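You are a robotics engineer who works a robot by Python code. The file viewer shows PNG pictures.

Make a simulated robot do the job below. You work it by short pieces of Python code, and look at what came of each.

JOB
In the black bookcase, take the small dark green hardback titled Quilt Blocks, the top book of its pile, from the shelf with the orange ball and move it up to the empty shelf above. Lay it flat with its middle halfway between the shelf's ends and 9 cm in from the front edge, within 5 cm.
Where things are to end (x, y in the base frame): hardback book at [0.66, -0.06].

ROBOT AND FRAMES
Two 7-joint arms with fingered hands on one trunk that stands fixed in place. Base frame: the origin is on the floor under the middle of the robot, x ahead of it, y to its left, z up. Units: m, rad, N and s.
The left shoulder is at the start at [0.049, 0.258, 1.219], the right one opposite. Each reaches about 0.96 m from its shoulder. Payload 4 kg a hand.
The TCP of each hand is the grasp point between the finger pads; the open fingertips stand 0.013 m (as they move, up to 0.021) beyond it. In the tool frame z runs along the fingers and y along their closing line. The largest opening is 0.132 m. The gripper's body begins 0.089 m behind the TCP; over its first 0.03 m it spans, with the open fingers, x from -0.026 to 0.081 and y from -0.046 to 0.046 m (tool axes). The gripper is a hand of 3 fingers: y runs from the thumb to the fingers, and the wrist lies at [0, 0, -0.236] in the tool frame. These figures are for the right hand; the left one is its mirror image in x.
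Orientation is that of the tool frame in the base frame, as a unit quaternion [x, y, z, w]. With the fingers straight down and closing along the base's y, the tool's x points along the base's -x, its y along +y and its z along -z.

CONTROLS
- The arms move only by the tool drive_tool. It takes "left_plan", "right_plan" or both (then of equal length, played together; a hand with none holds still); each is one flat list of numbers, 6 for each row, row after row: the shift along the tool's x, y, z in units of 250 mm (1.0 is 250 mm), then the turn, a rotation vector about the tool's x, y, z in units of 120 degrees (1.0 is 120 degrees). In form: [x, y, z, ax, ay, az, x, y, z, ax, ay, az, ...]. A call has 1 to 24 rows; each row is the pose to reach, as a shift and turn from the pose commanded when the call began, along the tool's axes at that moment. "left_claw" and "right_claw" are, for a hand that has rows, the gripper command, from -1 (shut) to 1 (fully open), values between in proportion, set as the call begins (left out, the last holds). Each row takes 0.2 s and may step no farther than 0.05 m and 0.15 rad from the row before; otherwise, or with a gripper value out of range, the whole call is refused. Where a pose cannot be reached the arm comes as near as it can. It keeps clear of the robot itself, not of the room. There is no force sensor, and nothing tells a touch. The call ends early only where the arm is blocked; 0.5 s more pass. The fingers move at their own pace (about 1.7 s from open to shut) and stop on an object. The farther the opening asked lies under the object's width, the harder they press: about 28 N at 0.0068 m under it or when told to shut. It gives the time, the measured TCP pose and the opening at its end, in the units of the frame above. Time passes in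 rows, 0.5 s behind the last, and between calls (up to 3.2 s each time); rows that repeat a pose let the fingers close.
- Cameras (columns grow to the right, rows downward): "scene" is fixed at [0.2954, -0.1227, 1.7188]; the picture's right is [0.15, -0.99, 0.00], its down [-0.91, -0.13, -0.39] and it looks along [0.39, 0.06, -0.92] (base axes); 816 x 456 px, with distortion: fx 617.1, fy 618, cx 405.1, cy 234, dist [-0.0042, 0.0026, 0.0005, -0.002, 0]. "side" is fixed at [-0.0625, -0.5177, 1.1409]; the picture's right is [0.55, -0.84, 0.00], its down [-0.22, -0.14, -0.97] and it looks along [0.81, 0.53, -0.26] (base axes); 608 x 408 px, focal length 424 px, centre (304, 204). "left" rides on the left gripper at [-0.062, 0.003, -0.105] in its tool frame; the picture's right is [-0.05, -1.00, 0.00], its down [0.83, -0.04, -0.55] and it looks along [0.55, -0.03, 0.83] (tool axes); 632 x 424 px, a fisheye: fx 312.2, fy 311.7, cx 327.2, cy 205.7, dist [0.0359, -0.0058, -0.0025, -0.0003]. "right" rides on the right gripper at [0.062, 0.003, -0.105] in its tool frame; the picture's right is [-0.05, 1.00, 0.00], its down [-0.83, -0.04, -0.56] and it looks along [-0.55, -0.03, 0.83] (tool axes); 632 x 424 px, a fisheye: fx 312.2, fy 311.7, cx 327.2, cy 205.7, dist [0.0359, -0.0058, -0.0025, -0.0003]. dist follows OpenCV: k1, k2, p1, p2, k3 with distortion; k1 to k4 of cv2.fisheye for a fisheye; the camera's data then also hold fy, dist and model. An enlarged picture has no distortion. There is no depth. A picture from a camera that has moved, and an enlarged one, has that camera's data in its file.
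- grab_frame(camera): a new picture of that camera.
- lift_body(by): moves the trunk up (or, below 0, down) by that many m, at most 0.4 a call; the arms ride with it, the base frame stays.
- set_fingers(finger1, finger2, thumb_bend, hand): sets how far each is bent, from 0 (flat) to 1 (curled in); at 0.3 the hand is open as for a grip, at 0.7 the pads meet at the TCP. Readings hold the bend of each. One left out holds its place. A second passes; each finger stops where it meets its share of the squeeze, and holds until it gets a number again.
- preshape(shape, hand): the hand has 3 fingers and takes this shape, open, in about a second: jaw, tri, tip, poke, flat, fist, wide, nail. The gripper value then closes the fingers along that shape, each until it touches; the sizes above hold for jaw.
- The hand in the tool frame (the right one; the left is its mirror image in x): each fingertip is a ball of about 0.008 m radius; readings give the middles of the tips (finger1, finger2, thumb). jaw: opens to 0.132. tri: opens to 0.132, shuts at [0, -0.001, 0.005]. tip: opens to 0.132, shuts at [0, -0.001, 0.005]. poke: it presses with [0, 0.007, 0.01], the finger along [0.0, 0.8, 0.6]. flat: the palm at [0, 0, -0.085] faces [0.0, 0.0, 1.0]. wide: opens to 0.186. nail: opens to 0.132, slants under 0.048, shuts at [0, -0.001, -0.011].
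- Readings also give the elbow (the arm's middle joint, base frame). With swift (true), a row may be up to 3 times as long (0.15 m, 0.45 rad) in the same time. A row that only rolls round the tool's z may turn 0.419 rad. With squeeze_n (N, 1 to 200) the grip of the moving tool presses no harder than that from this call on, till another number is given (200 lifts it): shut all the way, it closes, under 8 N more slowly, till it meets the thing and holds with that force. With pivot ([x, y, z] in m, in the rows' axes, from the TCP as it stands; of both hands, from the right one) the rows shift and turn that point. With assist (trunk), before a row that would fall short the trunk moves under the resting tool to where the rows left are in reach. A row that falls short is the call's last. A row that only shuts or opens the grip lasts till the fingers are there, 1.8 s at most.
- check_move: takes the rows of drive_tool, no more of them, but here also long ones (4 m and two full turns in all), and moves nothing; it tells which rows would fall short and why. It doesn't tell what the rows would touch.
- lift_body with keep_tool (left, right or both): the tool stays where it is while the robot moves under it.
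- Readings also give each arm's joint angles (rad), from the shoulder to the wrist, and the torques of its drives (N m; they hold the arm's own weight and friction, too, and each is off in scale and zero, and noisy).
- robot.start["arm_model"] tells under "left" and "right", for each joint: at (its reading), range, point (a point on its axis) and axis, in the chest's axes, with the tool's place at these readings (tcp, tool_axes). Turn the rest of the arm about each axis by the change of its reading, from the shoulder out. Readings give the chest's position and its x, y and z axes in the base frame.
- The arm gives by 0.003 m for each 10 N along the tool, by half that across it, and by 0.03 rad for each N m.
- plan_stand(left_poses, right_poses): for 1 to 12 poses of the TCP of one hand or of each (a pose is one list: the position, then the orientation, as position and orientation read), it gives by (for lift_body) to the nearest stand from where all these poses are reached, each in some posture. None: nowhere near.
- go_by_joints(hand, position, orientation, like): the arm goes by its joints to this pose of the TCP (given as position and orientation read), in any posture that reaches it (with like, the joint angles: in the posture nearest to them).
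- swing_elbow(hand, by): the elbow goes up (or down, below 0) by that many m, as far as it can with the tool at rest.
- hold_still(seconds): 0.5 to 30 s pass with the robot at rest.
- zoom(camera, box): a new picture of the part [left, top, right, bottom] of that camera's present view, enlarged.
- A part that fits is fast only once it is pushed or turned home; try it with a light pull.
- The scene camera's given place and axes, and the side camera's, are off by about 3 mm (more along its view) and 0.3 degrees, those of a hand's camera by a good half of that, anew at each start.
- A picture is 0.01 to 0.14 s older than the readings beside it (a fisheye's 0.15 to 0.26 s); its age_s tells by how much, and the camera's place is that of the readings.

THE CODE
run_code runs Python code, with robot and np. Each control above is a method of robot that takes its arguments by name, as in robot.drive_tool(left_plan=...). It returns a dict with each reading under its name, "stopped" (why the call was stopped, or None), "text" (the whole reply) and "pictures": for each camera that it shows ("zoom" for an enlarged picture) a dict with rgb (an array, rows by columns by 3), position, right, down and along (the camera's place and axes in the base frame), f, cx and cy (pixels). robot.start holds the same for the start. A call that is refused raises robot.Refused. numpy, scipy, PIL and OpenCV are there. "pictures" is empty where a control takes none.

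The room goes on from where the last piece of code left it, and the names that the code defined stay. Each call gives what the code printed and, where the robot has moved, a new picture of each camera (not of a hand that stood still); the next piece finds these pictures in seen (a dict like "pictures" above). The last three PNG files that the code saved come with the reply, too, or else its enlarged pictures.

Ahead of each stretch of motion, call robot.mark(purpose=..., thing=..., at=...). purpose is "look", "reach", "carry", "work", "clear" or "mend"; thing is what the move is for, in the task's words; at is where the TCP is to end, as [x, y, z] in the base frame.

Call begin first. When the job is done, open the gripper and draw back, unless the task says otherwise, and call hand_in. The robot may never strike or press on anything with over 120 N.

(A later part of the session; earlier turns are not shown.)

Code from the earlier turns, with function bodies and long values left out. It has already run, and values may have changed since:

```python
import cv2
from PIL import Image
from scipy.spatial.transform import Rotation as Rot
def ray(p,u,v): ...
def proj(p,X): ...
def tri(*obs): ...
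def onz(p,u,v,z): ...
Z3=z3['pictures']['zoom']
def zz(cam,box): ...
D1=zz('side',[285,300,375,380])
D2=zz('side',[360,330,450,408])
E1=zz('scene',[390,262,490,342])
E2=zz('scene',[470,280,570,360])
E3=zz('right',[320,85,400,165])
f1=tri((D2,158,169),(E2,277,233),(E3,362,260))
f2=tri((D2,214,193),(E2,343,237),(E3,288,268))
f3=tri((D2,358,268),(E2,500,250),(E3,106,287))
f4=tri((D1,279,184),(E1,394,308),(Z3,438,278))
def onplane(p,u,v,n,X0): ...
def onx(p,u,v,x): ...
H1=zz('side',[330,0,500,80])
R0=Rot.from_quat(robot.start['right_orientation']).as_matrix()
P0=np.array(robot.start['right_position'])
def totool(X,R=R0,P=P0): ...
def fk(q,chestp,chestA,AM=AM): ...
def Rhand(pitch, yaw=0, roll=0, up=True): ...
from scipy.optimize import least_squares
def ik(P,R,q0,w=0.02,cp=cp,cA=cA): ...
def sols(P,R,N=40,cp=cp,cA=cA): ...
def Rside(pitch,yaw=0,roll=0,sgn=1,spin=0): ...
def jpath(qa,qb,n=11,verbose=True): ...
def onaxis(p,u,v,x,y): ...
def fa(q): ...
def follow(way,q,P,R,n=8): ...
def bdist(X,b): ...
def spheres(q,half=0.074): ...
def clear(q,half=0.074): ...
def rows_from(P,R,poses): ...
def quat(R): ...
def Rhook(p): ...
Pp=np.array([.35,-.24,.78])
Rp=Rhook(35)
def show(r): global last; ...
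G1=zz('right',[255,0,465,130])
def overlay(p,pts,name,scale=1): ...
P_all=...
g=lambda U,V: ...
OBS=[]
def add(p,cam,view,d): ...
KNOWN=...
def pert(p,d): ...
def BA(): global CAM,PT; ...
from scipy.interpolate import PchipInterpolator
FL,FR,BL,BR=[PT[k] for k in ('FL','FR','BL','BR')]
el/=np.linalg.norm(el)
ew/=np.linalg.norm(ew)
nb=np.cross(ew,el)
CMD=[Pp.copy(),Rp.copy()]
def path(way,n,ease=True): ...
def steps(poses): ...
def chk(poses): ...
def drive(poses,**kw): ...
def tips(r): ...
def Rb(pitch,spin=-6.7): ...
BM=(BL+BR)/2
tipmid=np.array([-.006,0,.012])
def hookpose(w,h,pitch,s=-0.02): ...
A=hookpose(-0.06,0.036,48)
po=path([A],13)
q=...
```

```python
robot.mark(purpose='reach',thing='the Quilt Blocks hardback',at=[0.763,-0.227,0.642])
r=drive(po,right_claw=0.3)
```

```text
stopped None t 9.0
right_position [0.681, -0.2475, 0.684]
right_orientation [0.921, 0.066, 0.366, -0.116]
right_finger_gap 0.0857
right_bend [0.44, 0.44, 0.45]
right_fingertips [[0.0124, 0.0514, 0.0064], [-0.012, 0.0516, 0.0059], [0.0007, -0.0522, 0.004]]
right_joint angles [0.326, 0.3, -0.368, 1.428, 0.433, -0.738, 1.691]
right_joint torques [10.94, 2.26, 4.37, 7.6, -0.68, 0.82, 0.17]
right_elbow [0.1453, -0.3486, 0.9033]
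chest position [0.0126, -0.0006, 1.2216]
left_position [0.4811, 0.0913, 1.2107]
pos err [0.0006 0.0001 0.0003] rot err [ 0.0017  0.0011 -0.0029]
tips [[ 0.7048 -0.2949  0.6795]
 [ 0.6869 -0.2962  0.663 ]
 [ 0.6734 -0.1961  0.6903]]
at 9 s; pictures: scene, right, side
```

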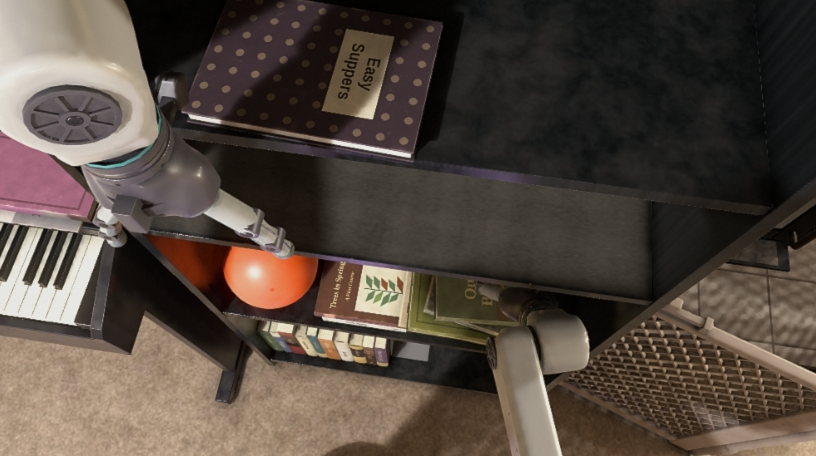

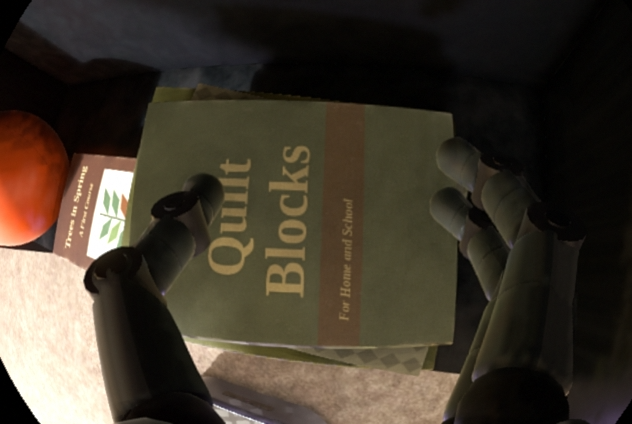

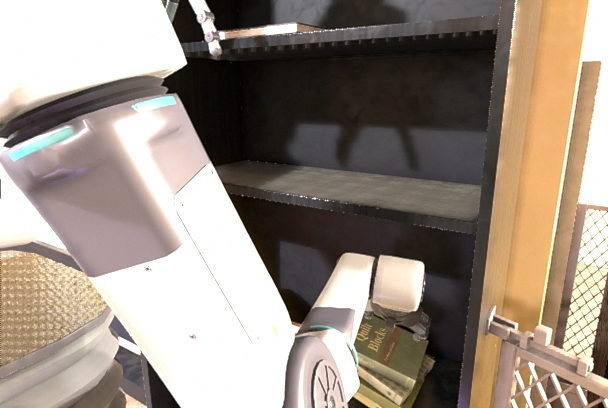

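```python
V2=seen['right']
im=cv2.resize(V2['rgb'],None,fx=2,fy=2,interpolation=cv2.INTER_CUBIC)
im=(255*(im/255.)**0.6).astype(np.uint8)
V2c=pert(V2,CAM['right'])
for (u,v) in proj(V2c,[PT[k] for k in ('FL','FR','BL','BR','bFL','bFR','F','SBR','SFR')]+list(tips(last))):
    cv2.drawMarker(im,(int(round(2*u+.5)),int(round(2*v+.5))),(255,0,255),cv2.MARKER_CROSS,9,1)
Image.fromarray(im).save('o2.png')
```

```text
at 9 s; pictures: o2.png
```

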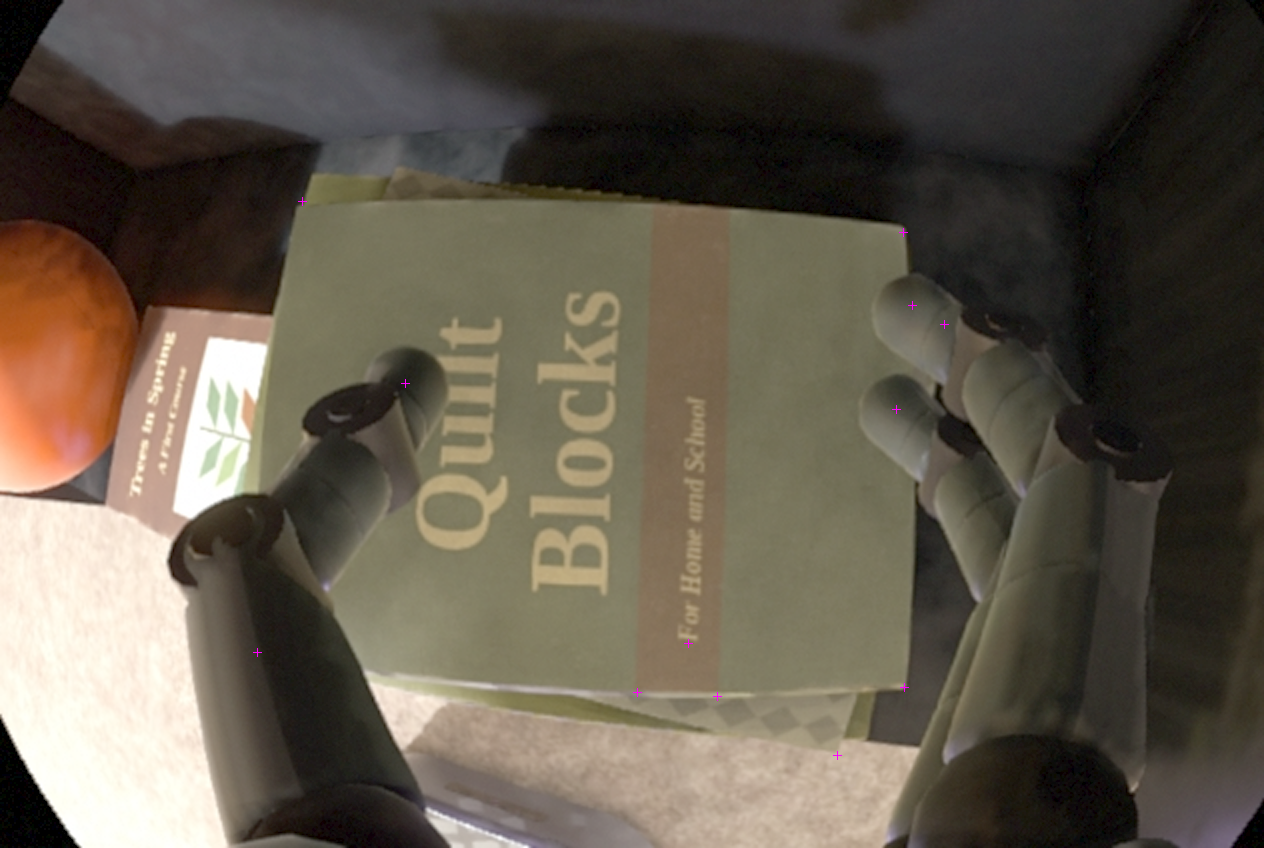

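```python
h=lambda U,V:((U-.5)/2,(V-.5)/2)
add(V2,'right','v2',dict(BL=h(301,206),BR=h(905,225),FR=h(906,686),bFL=h(636,690),bFR=h(718,691),F=h(689,641),SFR=h(838,750),bBL=h(653,204),bBR=h(731,209),t1=h(912,314),t2=h(897,412),t3=h(407,386)))
add(G1,'right','v1',dict(bBL=g(556,185),bBR=g(622,189)))
for k,t in zip(('t1','t2','t3'),tips(last)): KNOWN[k]=t
BA()
FL,FR,BL,BR=[PT[k] for k in ('FL','FR','BL','BR')]
el=(FL-FR+BL-BR);el/=np.linalg.norm(el);ew=(BL-FL+BR-FR);ew-=el*(ew@el);ew/=np.linalg.norm(ew);nb=np.cross(ew,el)
print(el,ew,nb,(BL-FL)@ew,(BR-FR)@ew,(FL-FR)@el)
BM=(BL+BR)/2
tipmid=np.array([-.0057,0,.005])
def inbook(X): return (np.atleast_2d(X)-BM)@np.stack([ew,el,nb],1)
print(inbook(tips(last)))
def hookpose(w,h,pitch,s=-0.018):
    R=Rb(pitch,-7.0);return (BM+el*s+ew*w+nb*h-R@tipmid,R)
po=path([hookpose(0.008,0.021,52),hookpose(0.021,0.004,54),hookpose(0.023,-0.009,55)],9)
ft=np.array(last['right_fingertips'])
for P_,R_ in po: print(inbook(P_+ft@R_.T).round(3).tolist())
chk(po)
```

```text
rms 0.4192250491941545
side [-0.0001 -0.0001 -0.0029  0.0012 -0.0019  0.0064]
scene [ 0.0008 -0.0014 -0.0011 -0.0021 -0.0008 -0.0001]
right [-0.0005 -0.003   0.0008 -0.001   0.0002 -0.0013]
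v0 [-0.0001  0.0001 -0.0001 -0.0007 -0.0002  0.0001]
v1 [ 0.0001 -0.0002  0.0001  0.0006  0.0006 -0.0004]
v2 [-0.0001 -0.0001  0.     -0.0001 -0.0003  0.    ]
BL [ 0.7282 -0.1188  0.6659]
BR [ 0.755  -0.3009  0.6181]
F [ 0.6239 -0.2559  0.6308]
FL [ 0.5925 -0.1373  0.6615]
FLb [ 0.5911 -0.1321  0.6396]
FR [ 0.6175 -0.319   0.6148]
FRb [ 0.6189 -0.3133  0.5903]
SBR [ 0.7361 -0.3225  0.5878]
SFL [ 0.6086 -0.115   0.642 ]
SFR [ 0.587  -0.3071  0.5925]
SFRb [ 0.5864 -0.303   0.5742]
Sdot [ 0.589  -0.2799  0.5896]
Udot [ 0.5814 -0.262   0.5519]
WFL [ 0.5732 -0.0892  0.6292]
WFR [ 0.5842 -0.3203  0.57  ]
bBL [ 0.7441 -0.2261  0.6369]
bBR [ 0.747  -0.2481  0.6318]
bFL [ 0.6077 -0.2448  0.6329]
bFR [ 0.6107 -0.2661  0.6285]
chip [ 0.5735 -0.2322  0.5342]
chip2 [ 0.5733 -0.3539  0.5338]
t1 [ 0.7036 -0.2948  0.6792]
t2 [ 0.6867 -0.2961  0.663 ]
t3 [ 0.6733 -0.1965  0.69  ]
th0 [ 0.4656 -0.3987  1.1748]
tip0 [ 0.4541 -0.251   1.1751]
uchip [ 0.5724 -0.248   0.952 ]
[-0.1366  0.9588  0.249 ] [0.9906 0.1338 0.0283] [ 0.0062 -0.2506  0.9681] 0.13698977510666993 0.13867880507838368 0.18920401438961643
[[-0.0468 -0.0672  0.0574]
 [-0.0652 -0.07    0.0417]
 [-0.0644  0.0346  0.0429]]
[[-0.04, -0.067, 0.057], [-0.058, -0.07, 0.041], [-0.058, 0.034, 0.042]]
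[[-0.023, -0.068, 0.055], [-0.042, -0.071, 0.039], [-0.042, 0.034, 0.04]]
[[-0.007, -0.068, 0.051], [-0.026, -0.071, 0.036], [-0.026, 0.034, 0.037]]
[[0.008, -0.067, 0.046], [-0.011, -0.071, 0.031], [-0.012, 0.034, 0.032]]
[[0.021, -0.067, 0.039], [0.001, -0.07, 0.025], [0.0, 0.034, 0.026]]
[[0.032, -0.067, 0.031], [0.013, -0.07, 0.017], [0.012, 0.035, 0.018]]
[[0.041, -0.067, 0.018], [0.021, -0.07, 0.004], [0.02, 0.035, 0.006]]
[[0.043, -0.067, 0.008], [0.023, -0.07, -0.005], [0.022, 0.035, -0.004]]
[[0.044, -0.067, 0.004], [0.024, -0.07, -0.01], [0.022, 0.035, -0.008]]
steps (np.float64(0.0164), np.float64(0.025))
every row is in reach
right fingertips at the last pose, as now bent (base frame): [[0.793, -0.269, 0.63], [0.774, -0.271, 0.616], [0.758, -0.172, 0.643]]
at 9 s; pictures: scene, side
```

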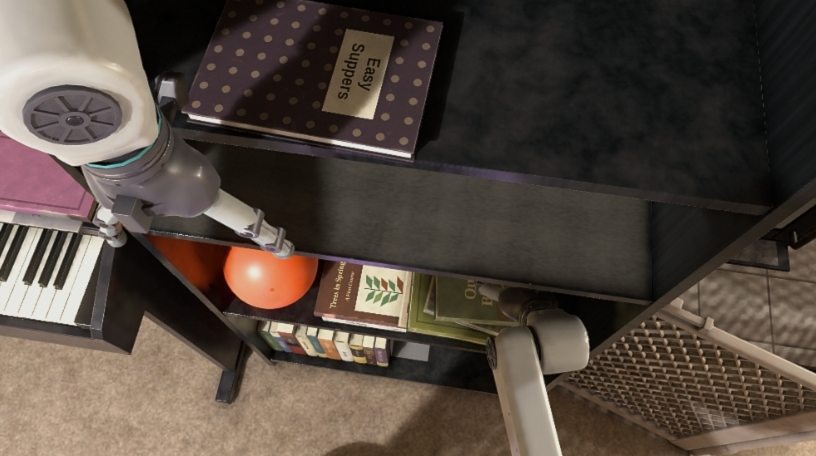

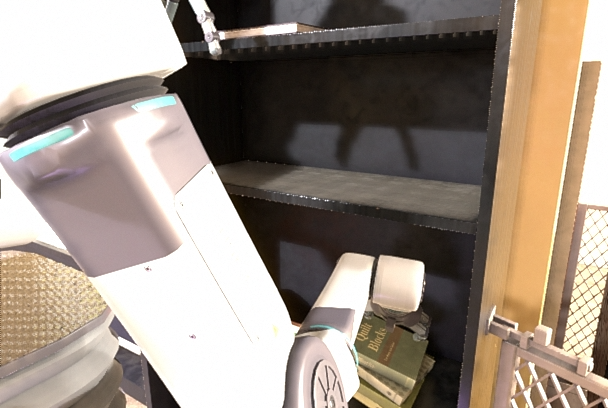

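```python
def hookpose(w,h,pitch,s=-0.018):
    R=Rb(pitch,-6.2);return (BM+el*s+ew*w+nb*h-R@tipmid,R)
po=path([hookpose(0.008,0.021,52),hookpose(0.021,0.004,54),hookpose(0.023,-0.009,55)],9)
r=drive(po)
print(inbook(tips(r)))
```

```text
stopped None t 12.0
right_position [0.7689, -0.2224, 0.6368]
right_orientation [0.939, 0.078, 0.31, -0.126]
right_finger_gap 0.0857
right_bend [0.44, 0.44, 0.45]
right_fingertips [[0.0124, 0.0514, 0.0064], [-0.012, 0.0516, 0.0059], [0.0007, -0.0522, 0.004]]
right_joint angles [0.773, 0.131, -0.471, 0.717, 0.665, -0.649, 1.45]
right_joint torques [16.21, 1.54, 2.91, 6.29, -0.46, 0.91, 0.08]
right_elbow [0.2775, -0.2871, 0.9667]
chest position [0.014, -0.0002, 1.2218]
left_position [0.4811, 0.0915, 1.2107]
pos err [0.0004 0.0004 0.    ] rot err [0.0033 0.0003 0.0009]
tips [[ 0.7939 -0.2689  0.6296]
 [ 0.7743 -0.2709  0.6153]
 [ 0.76   -0.1713  0.6439]]
[[ 0.0436 -0.0668  0.0031]
 [ 0.0234 -0.0696 -0.0104]
 [ 0.0234  0.035  -0.0077]]
at 12 s; pictures: scene, right, side
```

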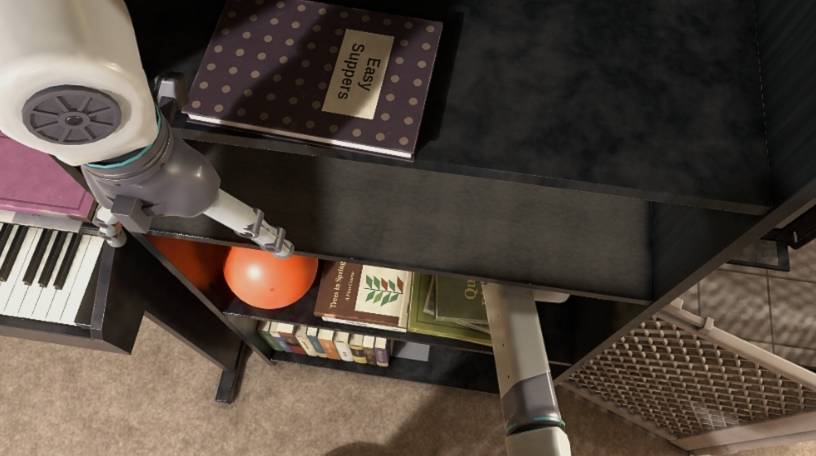

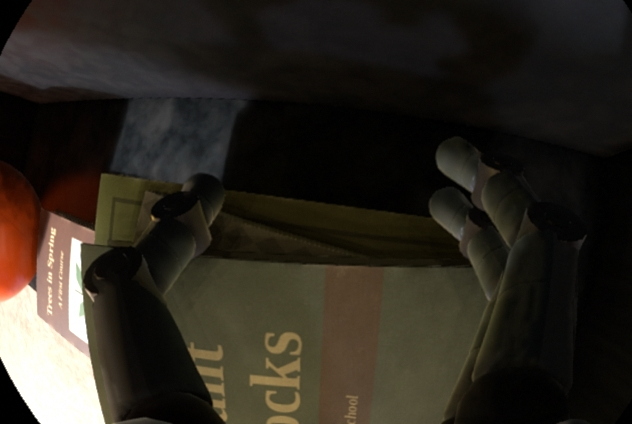

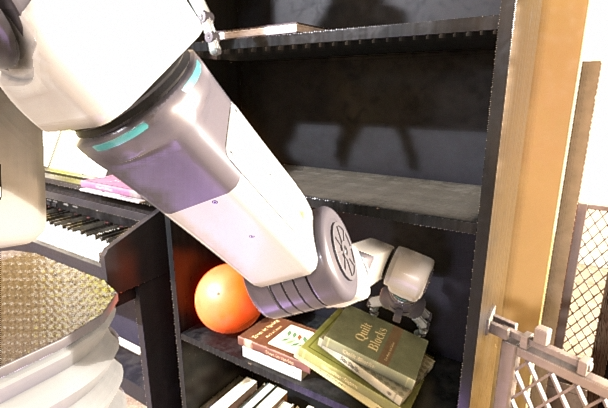

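```python
dx=np.array([-1.,0,0]);dx-=nb*(dx@nb);dx/=np.linalg.norm(dx)
tgt=CMD[0]+dx*0.066
robot.mark(purpose='work',thing='the Quilt Blocks hardback',at=[float(v) for v in tgt])
po=path([(tgt,CMD[1])],10)
r=drive(po)
print(inbook(tips(r)))
```

```text
stopped None t 14.5
right_position [0.7017, -0.2227, 0.6401]
right_orientation [0.939, 0.081, 0.31, -0.124]
right_finger_gap 0.0873
right_bend [0.44, 0.43, 0.44]
right_fingertips [[0.0124, 0.0514, 0.0064], [-0.0119, 0.0525, 0.0049], [0.0007, -0.0522, 0.004]]
right_joint angles [0.489, 0.236, -0.447, 1.161, 0.518, -0.75, 1.623]
right_joint torques [11.24, 1.33, 2.98, 6.3, -0.25, -0.2, 0.38]
right_elbow [0.1971, -0.3227, 0.9194]
chest position [0.0141, 0.0002, 1.223]
left_position [0.4812, 0.0913, 1.2106]
pos err [-0.0008  0.0002  0.003 ] rot err [-0.0023 -0.0008  0.0053]
tips [[ 0.7269 -0.2691  0.6332]
 [ 0.707  -0.2724  0.6195]
 [ 0.6925 -0.1716  0.647 ]]
[[-0.0227 -0.057   0.0063]
 [-0.0432 -0.0608 -0.0063]
 [-0.0433  0.0446 -0.0051]]
at 14 s; pictures: scene, right, side
```

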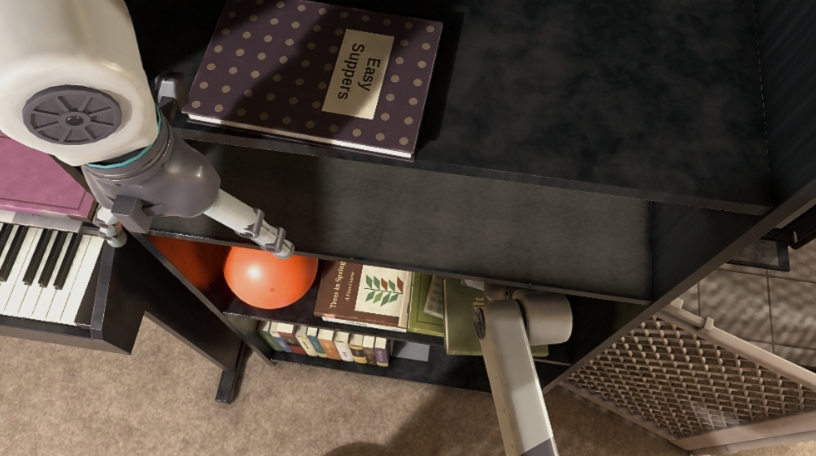

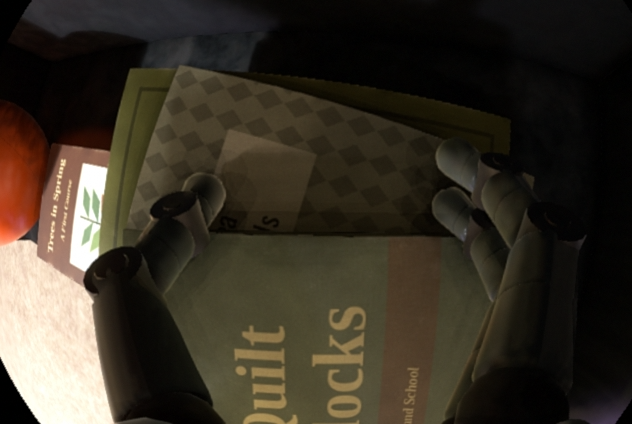

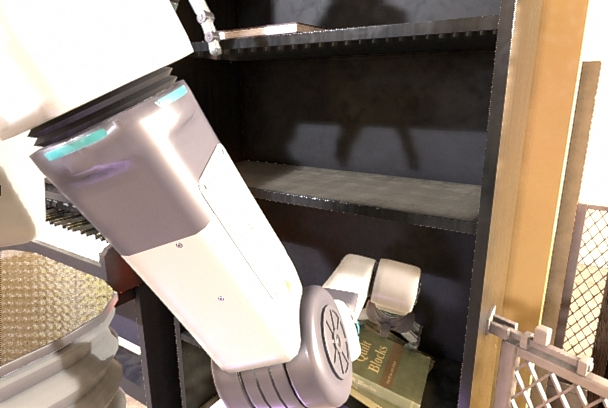

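```python
V3=seen['right']
K1=zz('scene',[400,270,570,375])
K2=zz('side',[340,310,470,408])
im=cv2.resize(V3['rgb'],None,fx=2,fy=2,interpolation=cv2.INTER_CUBIC)
im=(255*(im/255.)**0.55).astype(np.uint8)
V3c=pert(V3,CAM['right'])
for (u,v) in proj(V3c,[PT[k] for k in ('SBR','SFR','SFL')]):
    cv2.drawMarker(im,(int(round(2*u+.5)),int(round(2*v+.5))),(255,0,255),cv2.MARKER_CROSS,9,1)
Image.fromarray(im).save('o3.png')
overlay(pert(K1,CAM['scene']),[PT[k] for k in ('SBR','SFR','SFL','WFL','WFR')],'o4.png')
overlay(pert(K2,CAM['side']),[PT[k] for k in ('SBR','SFR','SFL','WFL','WFR')],'o5.png')
```

```text
at 14 s; pictures: o3.png, o4.png, o5.png
```

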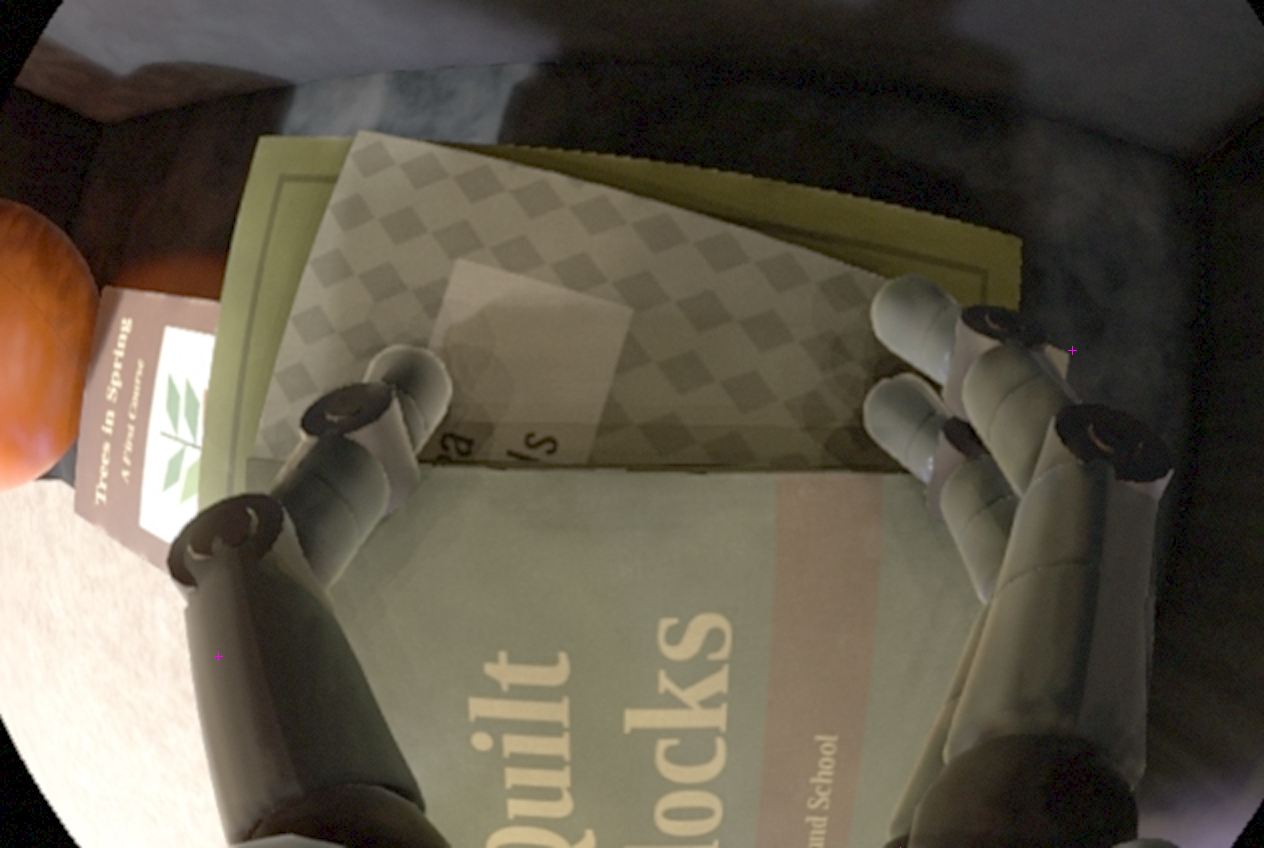

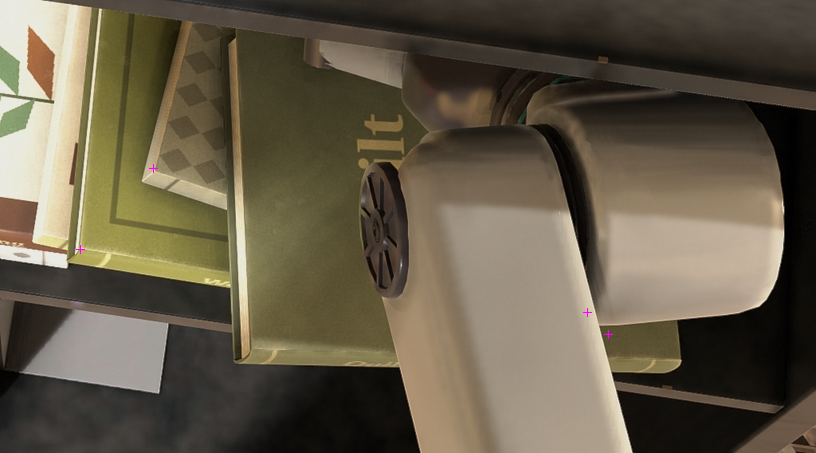

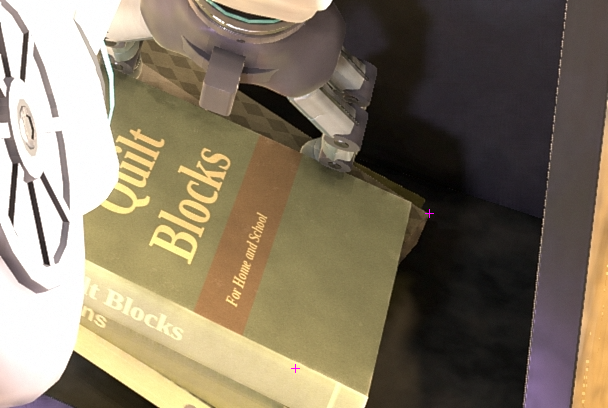

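```python
K1c=pert(K1,CAM['scene']);K2c=pert(K2,CAM['side'])
X0=(FL+FR+BL+BR)/4
oc=lambda p,u,v:onplane(p,u,v,nb,X0)
FL2=oc(K1c,249,348);FR2=oc(K1c,681,359);BL2=oc(K1c,236,29)
print(FL2,FR2,BL2)
print('side BR',oc(K2c,411,203),'FR',oc(K2c,368,394),'bandFL',oc(K2c,193,308),'bandBL',oc(K2c,260,136))
print('hand bBL',oc(V3c,*h(776,474)),'bBR',oc(V3c,*h(882,474)),'BL',oc(V3c,*h(247,460)))
print('tri FR',tri((K1c,681,359),(K2c,368,394)))
el2=(FL2-FR2)/np.linalg.norm(FL2-FR2);ew2=np.cross(el2,nb)
C2=(FL2+FR2)/2+ew2*.069-nb*.012
print(el2,ew2,C2)
SFL,SFR=PT['SFL'],PT['SFR']
print('SS edge x at COM y',SFL[0]+(SFR[0]-SFL[0])*(C2[1]-SFL[1])/(SFR[1]-SFL[1]))
WFL,WFR=PT['WFL'],PT['WFR']
M2=(FL2+FR2)/2
print('spine mid',M2,'WS edge',WFL[0]+(WFR[0]-WFL[0])*(M2[1]-WFL[1])/(WFR[1]-WFL[1]))
```

```text
[ 0.5362 -0.1632  0.6554] [ 0.5686 -0.3448  0.6082] [ 0.6683 -0.1417  0.6601]
side BR [ 0.7027 -0.3219  0.6132] FR [ 0.5697 -0.3447  0.6082] bandFL [ 0.5569 -0.2702  0.6275] bandBL [ 0.689  -0.2487  0.6323]
hand bBL [ 0.6898 -0.2469  0.6327] bBR [ 0.6935 -0.268   0.6272] BL [ 0.6706 -0.1416  0.6601]
tri FR (array([ 0.5685, -0.3448,  0.609 ]), [0.0002, 0.0002])
[-0.17    0.9537  0.2479] [0.9854 0.1661 0.0367] [ 0.6203 -0.2396  0.6227]
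SS edge x at COM y 0.5945935586619724
spine mid [ 0.5524 -0.254   0.6318] WS edge 0.5810878312325083
at 14 s; pictures: none, as the robot has not moved
```

```python
def Rpinch(beta,ew_=None,n_=None):
    ew_=ew2 if ew_ is None else ew_; n_=nb if n_ is None else n_
    b=np.radians(beta);z=ew_*np.cos(b)+n_*np.sin(b);y=-ew_*np.sin(b)+n_*np.cos(b)
    return np.stack([np.cross(y,z),y,z],1)
rz=lambda a:Rot.from_euler('z',a,degrees=True).as_matrix()
C3=C2+dx*.009-el2*.004
G=C3-ew2*(0.069-0.021)
print('grasp',G)
W1=(CMD[0]+dx*0.009,CMD[1])
p1=path([W1],3)
save=[CMD[0].copy(),CMD[1].copy()]
CMD[0],CMD[1]=W1
print(np.degrees(Rot.from_matrix(Rb(50,0).T@Rpinch(-50)).as_rotvec()))
way=[(W1[0]+nb*0.028+np.array([0.002,0,0]),W1[1]),
     (np.array([.64,-.243,.695]),Rb(50,-25)),
     (np.array([.55,-.258,.705]),Rb(44,-70)),
     (np.array([.495,-.265,.675]),Rpinch(-25)),
     (G-ew2*0.065,Rpinch(7))]
p2=path(way,20)
CMD[0],CMD[1]=save
po=p1+p2
def bookdist(X,C,r=0.008):
    L=(np.atleast_2d(X)-C)@np.stack([ew2,el2,nb],1)
    return np.linalg.norm(np.maximum(np.abs(L)-[.069,.095,.012],0),axis=1)-r
q=np.array(last['right_joint angles'])
for P_,R_ in po+[(G,Rpinch(7))]:
    q,e,er,pts=ik(P_,R_,q)
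    hp=np.array([[.012,.052,.006],[-.012,.052,.006],[0,-.052,.004],[0,-.06,-.045],[-.012,.06,-.045],[0,-.046,-.09]])
    print(P_.round(3),q.round(2),round(e,4),clear(q,.051),bookdist(P_+hp@R_.T,C3).min().round(3))
chk(po)
```

```text
grasp [ 0.5647 -0.2514  0.62  ]
[  0.9807   0.9807 -91.479 ]
[ 0.7   -0.223  0.637] [ 0.5   0.23 -0.45  1.14  0.52 -0.74  1.62] 0.0 (0.055, 'mid', 9) 0.01
[ 0.696 -0.223  0.637] [ 0.48  0.23 -0.45  1.15  0.52 -0.75  1.63] 0.0 (0.055, 'mid', 8) 0.006
[ 0.693 -0.223  0.637] [ 0.48  0.24 -0.45  1.17  0.51 -0.75  1.63] 0.0 (0.055, 'mid', 8) 0.004
[ 0.695 -0.226  0.649] [ 0.47  0.25 -0.44  1.2   0.51 -0.78  1.64] 0.0 (0.043, 'mid', 8) 0.005
[ 0.696 -0.231  0.666] [ 0.46  0.27 -0.43  1.26  0.51 -0.82  1.65] 0.0 (0.026, 'mid', 8) 0.016
[ 0.684 -0.236  0.68 ] [ 0.41  0.31 -0.43  1.36  0.5  -0.83  1.63] 0.0 (0.019, 'mid', 8) 0.026
[ 0.655 -0.241  0.692] [ 0.3   0.39 -0.45  1.52  0.46 -0.79  1.56] 0.0 (0.034, 'mid', 8) 0.033
[ 0.632 -0.245  0.696] [ 0.23  0.46 -0.47  1.62  0.43 -0.74  1.48] 0.0 (0.055, 'mid', 8) 0.034
[ 0.614 -0.248  0.699] [ 0.18  0.52 -0.5   1.68  0.4  -0.7   1.41] 0.0 (0.072, 'mid', 8) 0.033
[ 0.598 -0.251  0.702] [ 0.14  0.58 -0.52  1.73  0.36 -0.66  1.35] 0.0 (0.075, 'rwall', 3) 0.031
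[ 0.582 -0.253  0.704] [ 0.1   0.64 -0.55  1.77  0.31 -0.62  1.28] 0.0 (0.078, 'rwall', 3) 0.03
[ 0.567 -0.255  0.705] [ 0.06  0.68 -0.56  1.81  0.24 -0.58  1.23] 0.0 (0.082, 'rwall', 3) 0.028
[ 0.552 -0.258  0.705] [ 0.    0.71 -0.56  1.83  0.15 -0.53  1.18] 0.0 (0.086, 'rwall', 3) 0.032
[ 0.533 -0.26   0.702] [-0.09  0.69 -0.52  1.84  0.01 -0.44  1.14] 0.0 (0.092, 'rwall', 3) 0.04
[ 0.512 -0.263  0.693] [-0.22  0.58 -0.41  1.79 -0.19 -0.28  1.05] 0.0 (0.105, 'rwall', 3) 0.051
[ 0.498 -0.265  0.681] [-0.31  0.41 -0.29  1.71 -0.33 -0.08  0.9 ] 0.0 (0.117, 'rwall', 1) 0.059
[ 0.495 -0.265  0.67 ] [-0.32  0.24 -0.18  1.6  -0.36  0.12  0.75] 0.0 (0.111, 'low', 2) 0.056
[ 0.495 -0.265  0.657] [-0.29  0.11 -0.11  1.47 -0.34  0.33  0.6 ] 0.0 (0.097, 'low', 2) 0.05
[ 0.496 -0.264  0.645] [-0.23  0.04 -0.06  1.32 -0.29  0.52  0.48] 0.0 (0.084, 'low', 2) 0.045
[ 0.497 -0.264  0.635] [-0.16 -0.   -0.04  1.16 -0.24  0.7   0.4 ] 0.0 (0.073, 'low', 2) 0.043
[ 0.499 -0.263  0.626] [-0.1  -0.02 -0.03  1.02 -0.19  0.84  0.35] 0.0 (0.065, 'low', 2) 0.042
[ 0.5   -0.262  0.621] [-0.04 -0.03 -0.03  0.91 -0.15  0.95  0.32] 0.0 (0.059, 'low', 2) 0.043
[ 0.501 -0.262  0.618] [-0.   -0.03 -0.03  0.84 -0.13  1.01  0.31] 0.0 (0.056, 'low', 2) 0.044
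[ 0.565 -0.251  0.62 ] [ 0.19 -0.04 -0.06  0.64 -0.1   1.01  0.28] 0.0 (0.023, 'low', 2) 0.031
steps (np.float64(0.0316), np.float64(0.174))
every row is in reach
right fingertips at the last pose, as now bent (base frame): [[0.499, -0.264, 0.67], [0.502, -0.287, 0.665], [0.51, -0.248, 0.569]]
at 14 s; pictures: scene, side
```

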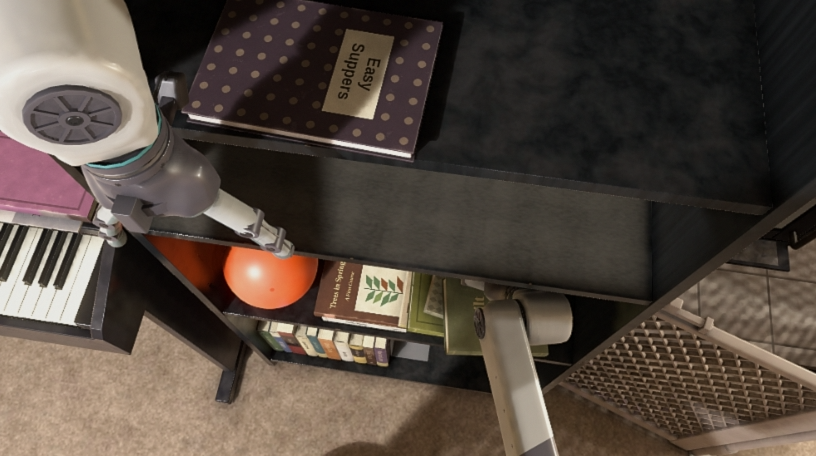

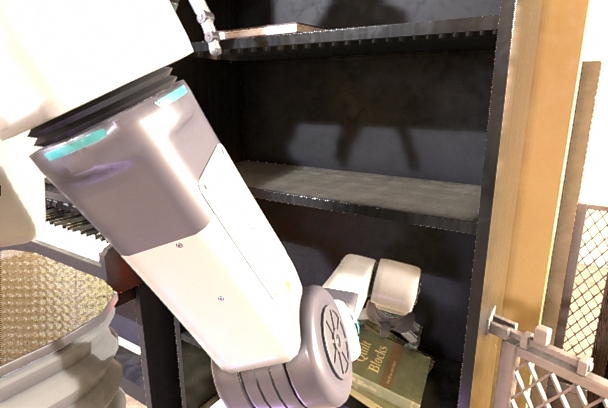

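```python
robot.mark(purpose='work',thing='the Quilt Blocks hardback',at=[float(v) for v in W1[0]+nb*.028])
po=[(CMD[0]+dx*s,CMD[1]) for s in (0.003,0.007,0.009)]+[(W1[0]+nb*hh+np.array([xx,0,0]),W1[1]) for hh,xx in ((0.006,0.002),(0.018,0.003),(0.028,0.001))]
r=drive(po)
```

```text
stopped None t 16.7
right_position [0.6937, -0.2305, 0.6645]
right_orientation [0.939, 0.078, 0.311, -0.126]
right_finger_gap 0.086
right_bend [0.44, 0.44, 0.44]
right_fingertips [[0.0126, 0.0513, 0.0054], [-0.0121, 0.0514, 0.0049], [0.0007, -0.0522, 0.004]]
right_joint angles [0.445, 0.269, -0.417, 1.286, 0.508, -0.826, 1.653]
right_joint torques [12.82, 2.03, 4.48, 7.16, -0.6, 0.86, 0.1]
right_elbow [0.1849, -0.3333, 0.9161]
chest position [0.0141, 0.0002, 1.223]
left_position [0.4812, 0.0913, 1.2107]
pos err [-0.001  -0.0006  0.0002] rot err [ 0.0034 -0.0016  0.0007]
tips [[ 0.7183 -0.2772  0.6583]
 [ 0.6984 -0.2791  0.6437]
 [ 0.6848 -0.1794  0.6716]]
at 17 s; pictures: scene, right, side
```

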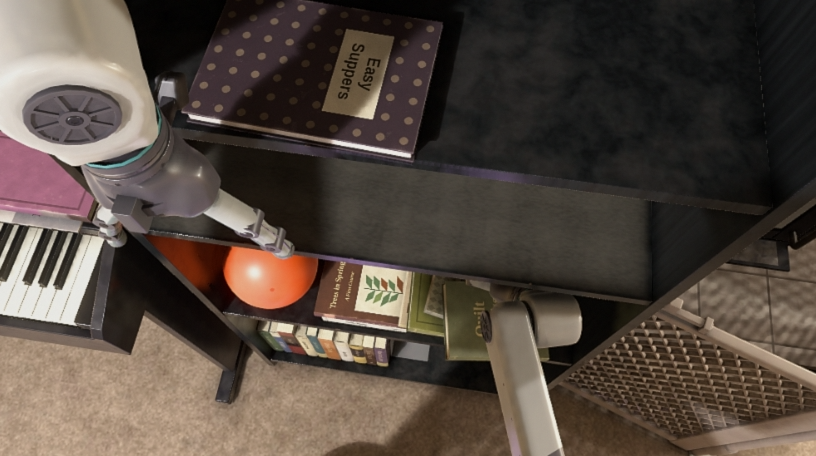

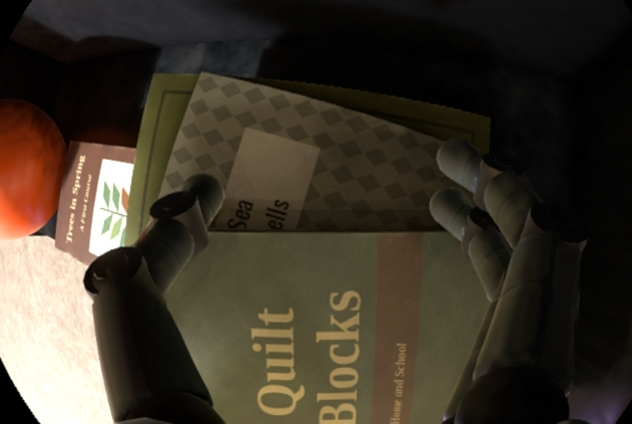

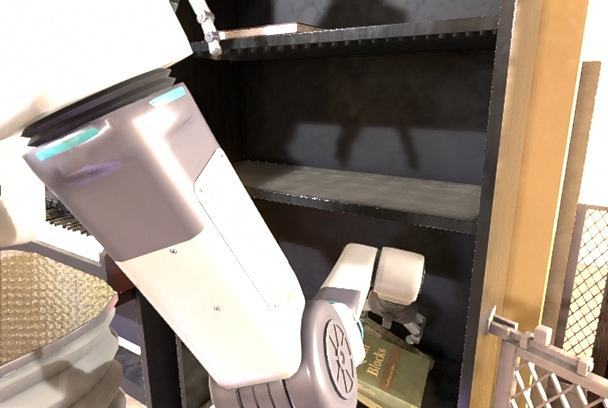

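```python
V4=seen['right']
K3=zz('scene',[400,270,570,375])
```

```text
at 17 s; pictures: 039_zoom.png
```

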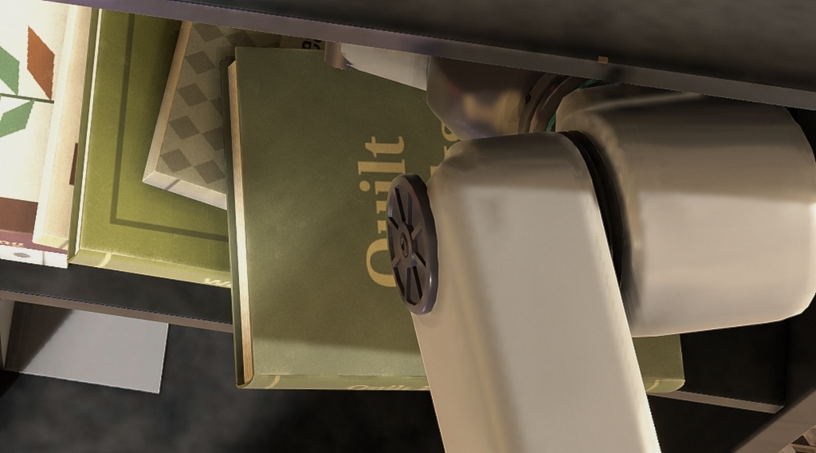

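```python
K3c=pert(K3,CAM['scene'])
FL3=oc(K3c,253,374);FR3=oc(K3c,684,379);BL3=oc(K3c,235,47)
el2=(FL3-FR3)/np.linalg.norm(FL3-FR3);ew2=np.cross(el2,nb)
C3=(FL3+FR3)/2+ew2*.068-nb*.012
print(FL3,FR3,BL3,el2,ew2,C3)
G=C3-ew2*(0.069-0.024);print('G',G)
way=[(np.array([.64,-.243,.69]),Rb(49,-25)),
     (np.array([.55,-.258,.70]),Rb(42,-72)),
     (np.array([.488,-.266,.672]),Rpinch(-22)),
     (G-ew2*0.068,Rpinch(7))]
po=path(way,21)
print(steps(po))
q=np.array(last['right_joint angles']);worst=9;wb=9
for P_,R_ in po:
    q,e,er,pts=ik(P_,R_,q);worst=min(worst,clear(q,.051)[0]);wb=min(wb,bookdist(P_+hp@R_.T,C3).min())
print(worst,wb,q)
if steps(po)[1]<0.149 and wb>0.012:
    robot.mark(purpose='reach',thing='the Quilt Blocks hardback',at=[float(v) for v in G])
    r=drive(po,right_claw=-0.1)
```

```text
[ 0.5262 -0.1661  0.6547] [ 0.5604 -0.3466  0.6077] [ 0.6603 -0.1422  0.66  ] [-0.1806  0.9519  0.2475] [0.9835 0.1764 0.0394] [ 0.6101 -0.2413  0.6223]
G [ 0.5658 -0.2493  0.6205]
(np.float64(0.0227), np.float64(0.148))
0.028 0.01590159004152378 [-0.0055 -0.027  -0.0382  0.8381 -0.1369  1.0127  0.3126]
stopped None t 21.2
right_position [0.4977, -0.26, 0.6179]
right_orientation [0.483, 0.434, 0.634, 0.42]
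right_finger_gap 0.0592
right_bend [0.52, 0.52, 0.52]
right_fingertips [[0.0124, 0.0373, 0.0053], [-0.0114, 0.0384, 0.0049], [0.0016, -0.0395, 0.0039]]
right_joint angles [-0.005, -0.073, 0.059, 0.831, -0.258, 1.031, 0.358]
right_joint torques [4.28, 0.36, -0.27, 5.1, -0.33, 1.12, 0.21]
right_elbow [0.0368, -0.236, 0.879]
chest position [0.0121, -0.0005, 1.2225]
left_position [0.4824, 0.0919, 1.2112]
pos err [-0.0013  0.0013  0.0001] rot err [0.0003 0.0004 0.0001]
tips [[ 0.4964 -0.2575  0.6575]
 [ 0.5002 -0.2805  0.6526]
 [ 0.5057 -0.2472  0.5811]]
at 21 s; pictures: scene, right, side
```

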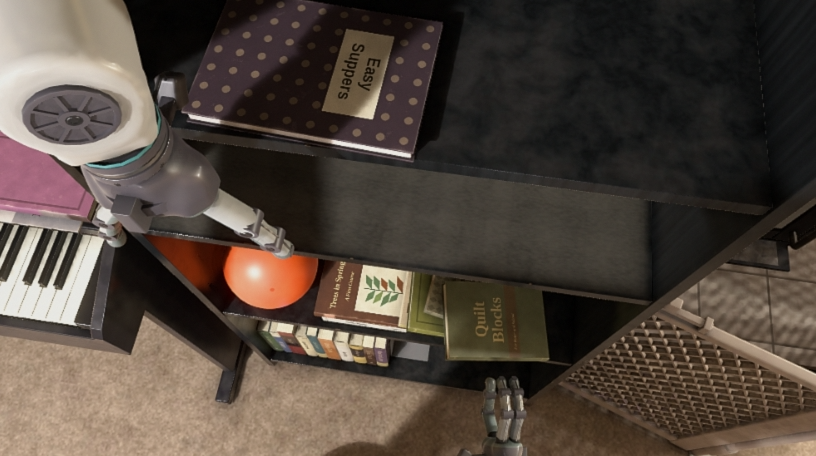

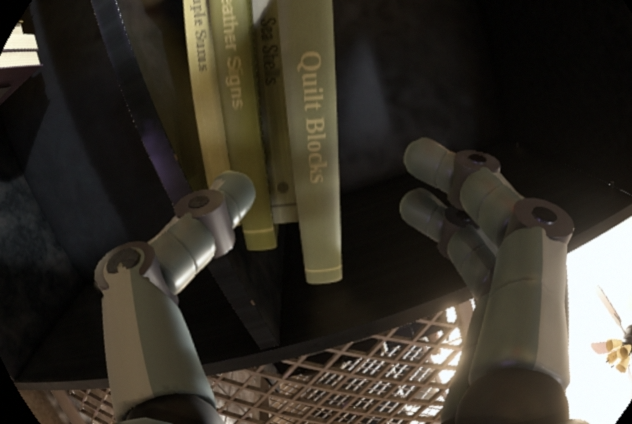

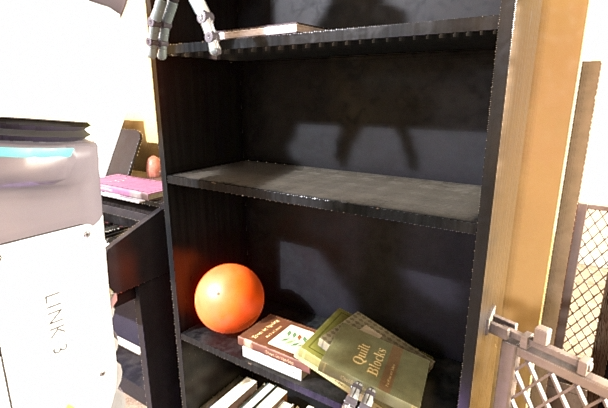

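```python
V5=seen['right'];V5c=pert(V5,CAM['right'])
im=cv2.resize(V5['rgb'],None,fx=2,fy=2,interpolation=cv2.INTER_CUBIC)
im=(255*(im/255.)**0.6).astype(np.uint8)
def mark(im,p,pts,col,s=2):
    for (u,v) in proj(p,pts): cv2.drawMarker(im,(int(round(s*(u+.5)-.5)),int(round(s*(v+.5)-.5))),col,cv2.MARKER_CROSS,9,1)
L=np.linspace(0,1,9)[:,None]
mark(im,V5c,FR3+(FL3-FR3)*L,(255,0,255));mark(im,V5c,FR3+(FL3-FR3)*L-nb*.0235,(255,0,255))
mark(im,V5c,WFR+(WFL-WFR)*L,(0,255,255));mark(im,V5c,[PT['SFR'],PT['SFRb'],PT['Sdot']],(255,255,0));mark(im,V5c,tips(last),(0,255,0))
Image.fromarray(im).save('o6.png')
K4=zz('scene',[420,290,580,420])
```

```text
at 21 s; pictures: o6.png
```

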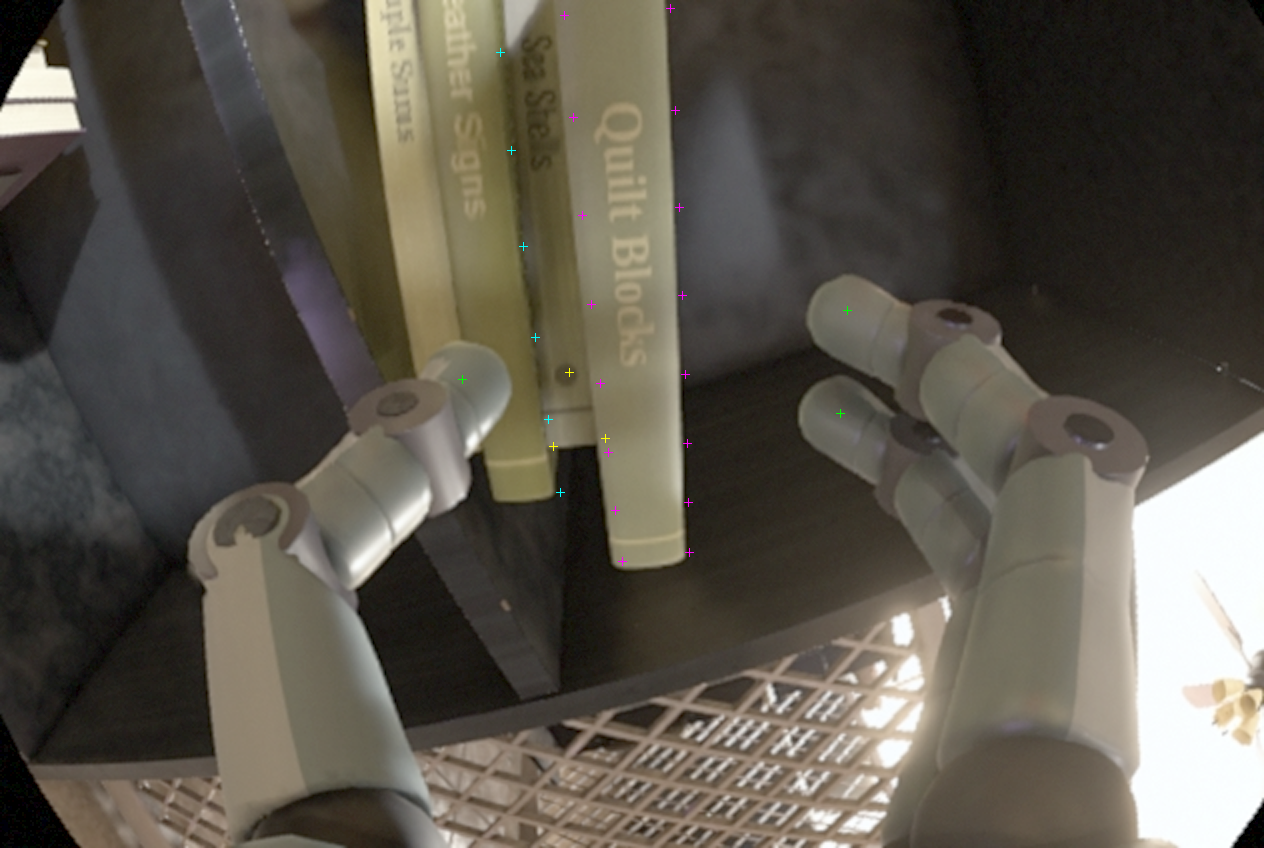

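```python
C3=C3-nb*0.0015
G=C3-ew2*(0.069-0.021)-nb*0.0005
po=path([(G,Rpinch(7))],7)
chk(po)
robot.mark(purpose='reach',thing='the Quilt Blocks hardback',at=[float(v) for v in G])
r=drive(po,right_claw=-0.39)
print((tips(r)-C3)@np.stack([ew2,el2,nb],1))
```

```text
steps (np.float64(0.0117), np.float64(0.0))
every row is in reach
right fingertips at the last pose, as now bent (base frame): [[0.561, -0.247, 0.658], [0.566, -0.27, 0.653], [0.571, -0.238, 0.582]]
stopped None t 23.0
right_position [0.5622, -0.2495, 0.6181]
right_orientation [0.483, 0.434, 0.634, 0.419]
right_finger_gap 0.04
right_bend [0.58, 0.58, 0.58]
right_fingertips [[0.0112, 0.0276, 0.0048], [-0.0123, 0.0283, 0.0054], [-0.0002, -0.0292, 0.0037]]
right_joint angles [0.185, -0.072, 0.033, 0.634, -0.216, 1.03, 0.321]
right_joint torques [6.56, 0.06, -0.06, 4.98, -0.42, 1.15, 0.2]
right_elbow [0.1058, -0.2346, 0.8799]
chest position [0.0125, -0.0004, 1.2225]
left_position [0.4823, 0.092, 1.2112]
pos err [-0.0007 -0.0002 -0.0004] rot err [0.0013 0.0013 0.0014]
tips [[ 0.5618 -0.2456  0.648 ]
 [ 0.5665 -0.2681  0.6429]
 [ 0.5691 -0.2412  0.5907]]
[[-0.0473  0.011   0.0272]
 [-0.0468 -0.0125  0.0279]
 [-0.0415 -0.0003 -0.0293]]
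at 23 s; pictures: scene, right, side
```

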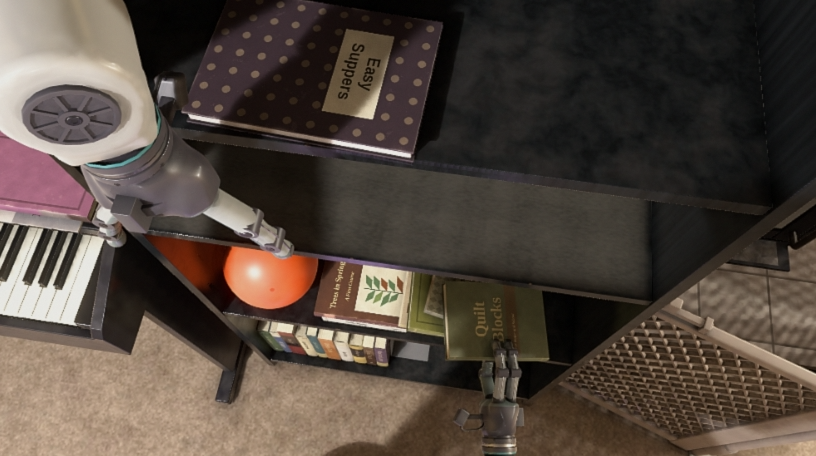

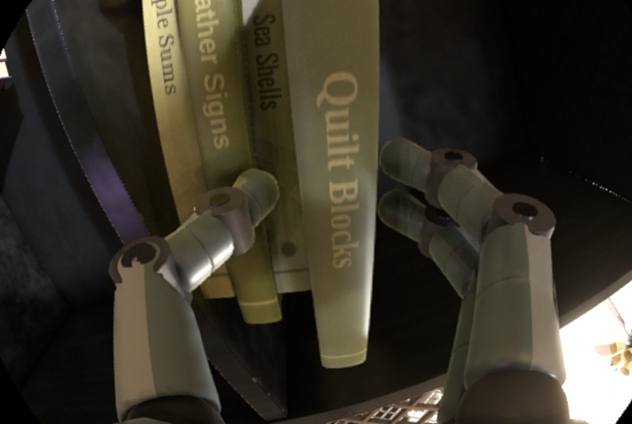

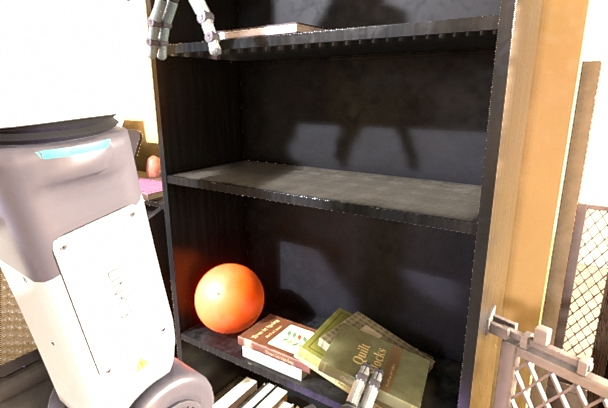

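```python
r=drive([(CMD[0].copy(),CMD[1])],right_claw=-1)
print((tips(r)-C3)@np.stack([ew2,el2,nb],1))
```

```text
stopped None t 24.7
right_position [0.5625, -0.2495, 0.6183]
right_orientation [0.483, 0.434, 0.634, 0.419]
right_finger_gap 0.0213
right_bend [0.64, 0.64, 0.64]
right_fingertips [[0.0122, 0.0177, 0.0051], [-0.0119, 0.0178, 0.0047], [-0.0003, -0.0167, 0.0028]]
right_joint angles [0.185, -0.072, 0.033, 0.635, -0.216, 1.028, 0.323]
right_joint torques [6.19, -0.46, -0.13, 4.58, -0.4, 1.22, 0.14]
right_elbow [0.1058, -0.2346, 0.8799]
chest position [0.0125, -0.0004, 1.2225]
left_position [0.4823, 0.092, 1.2112]
pos err [-0.0004 -0.0002 -0.0002] rot err [0.0013 0.0013 0.0014]
tips [[ 0.5633 -0.242   0.6391]
 [ 0.5673 -0.265   0.6331]
 [ 0.5672 -0.2448  0.6027]]
[[-0.0455  0.012   0.0176]
 [-0.0459 -0.0121  0.0176]
 [-0.0436 -0.0004 -0.0168]]
at 25 s; pictures: scene, right, side
```

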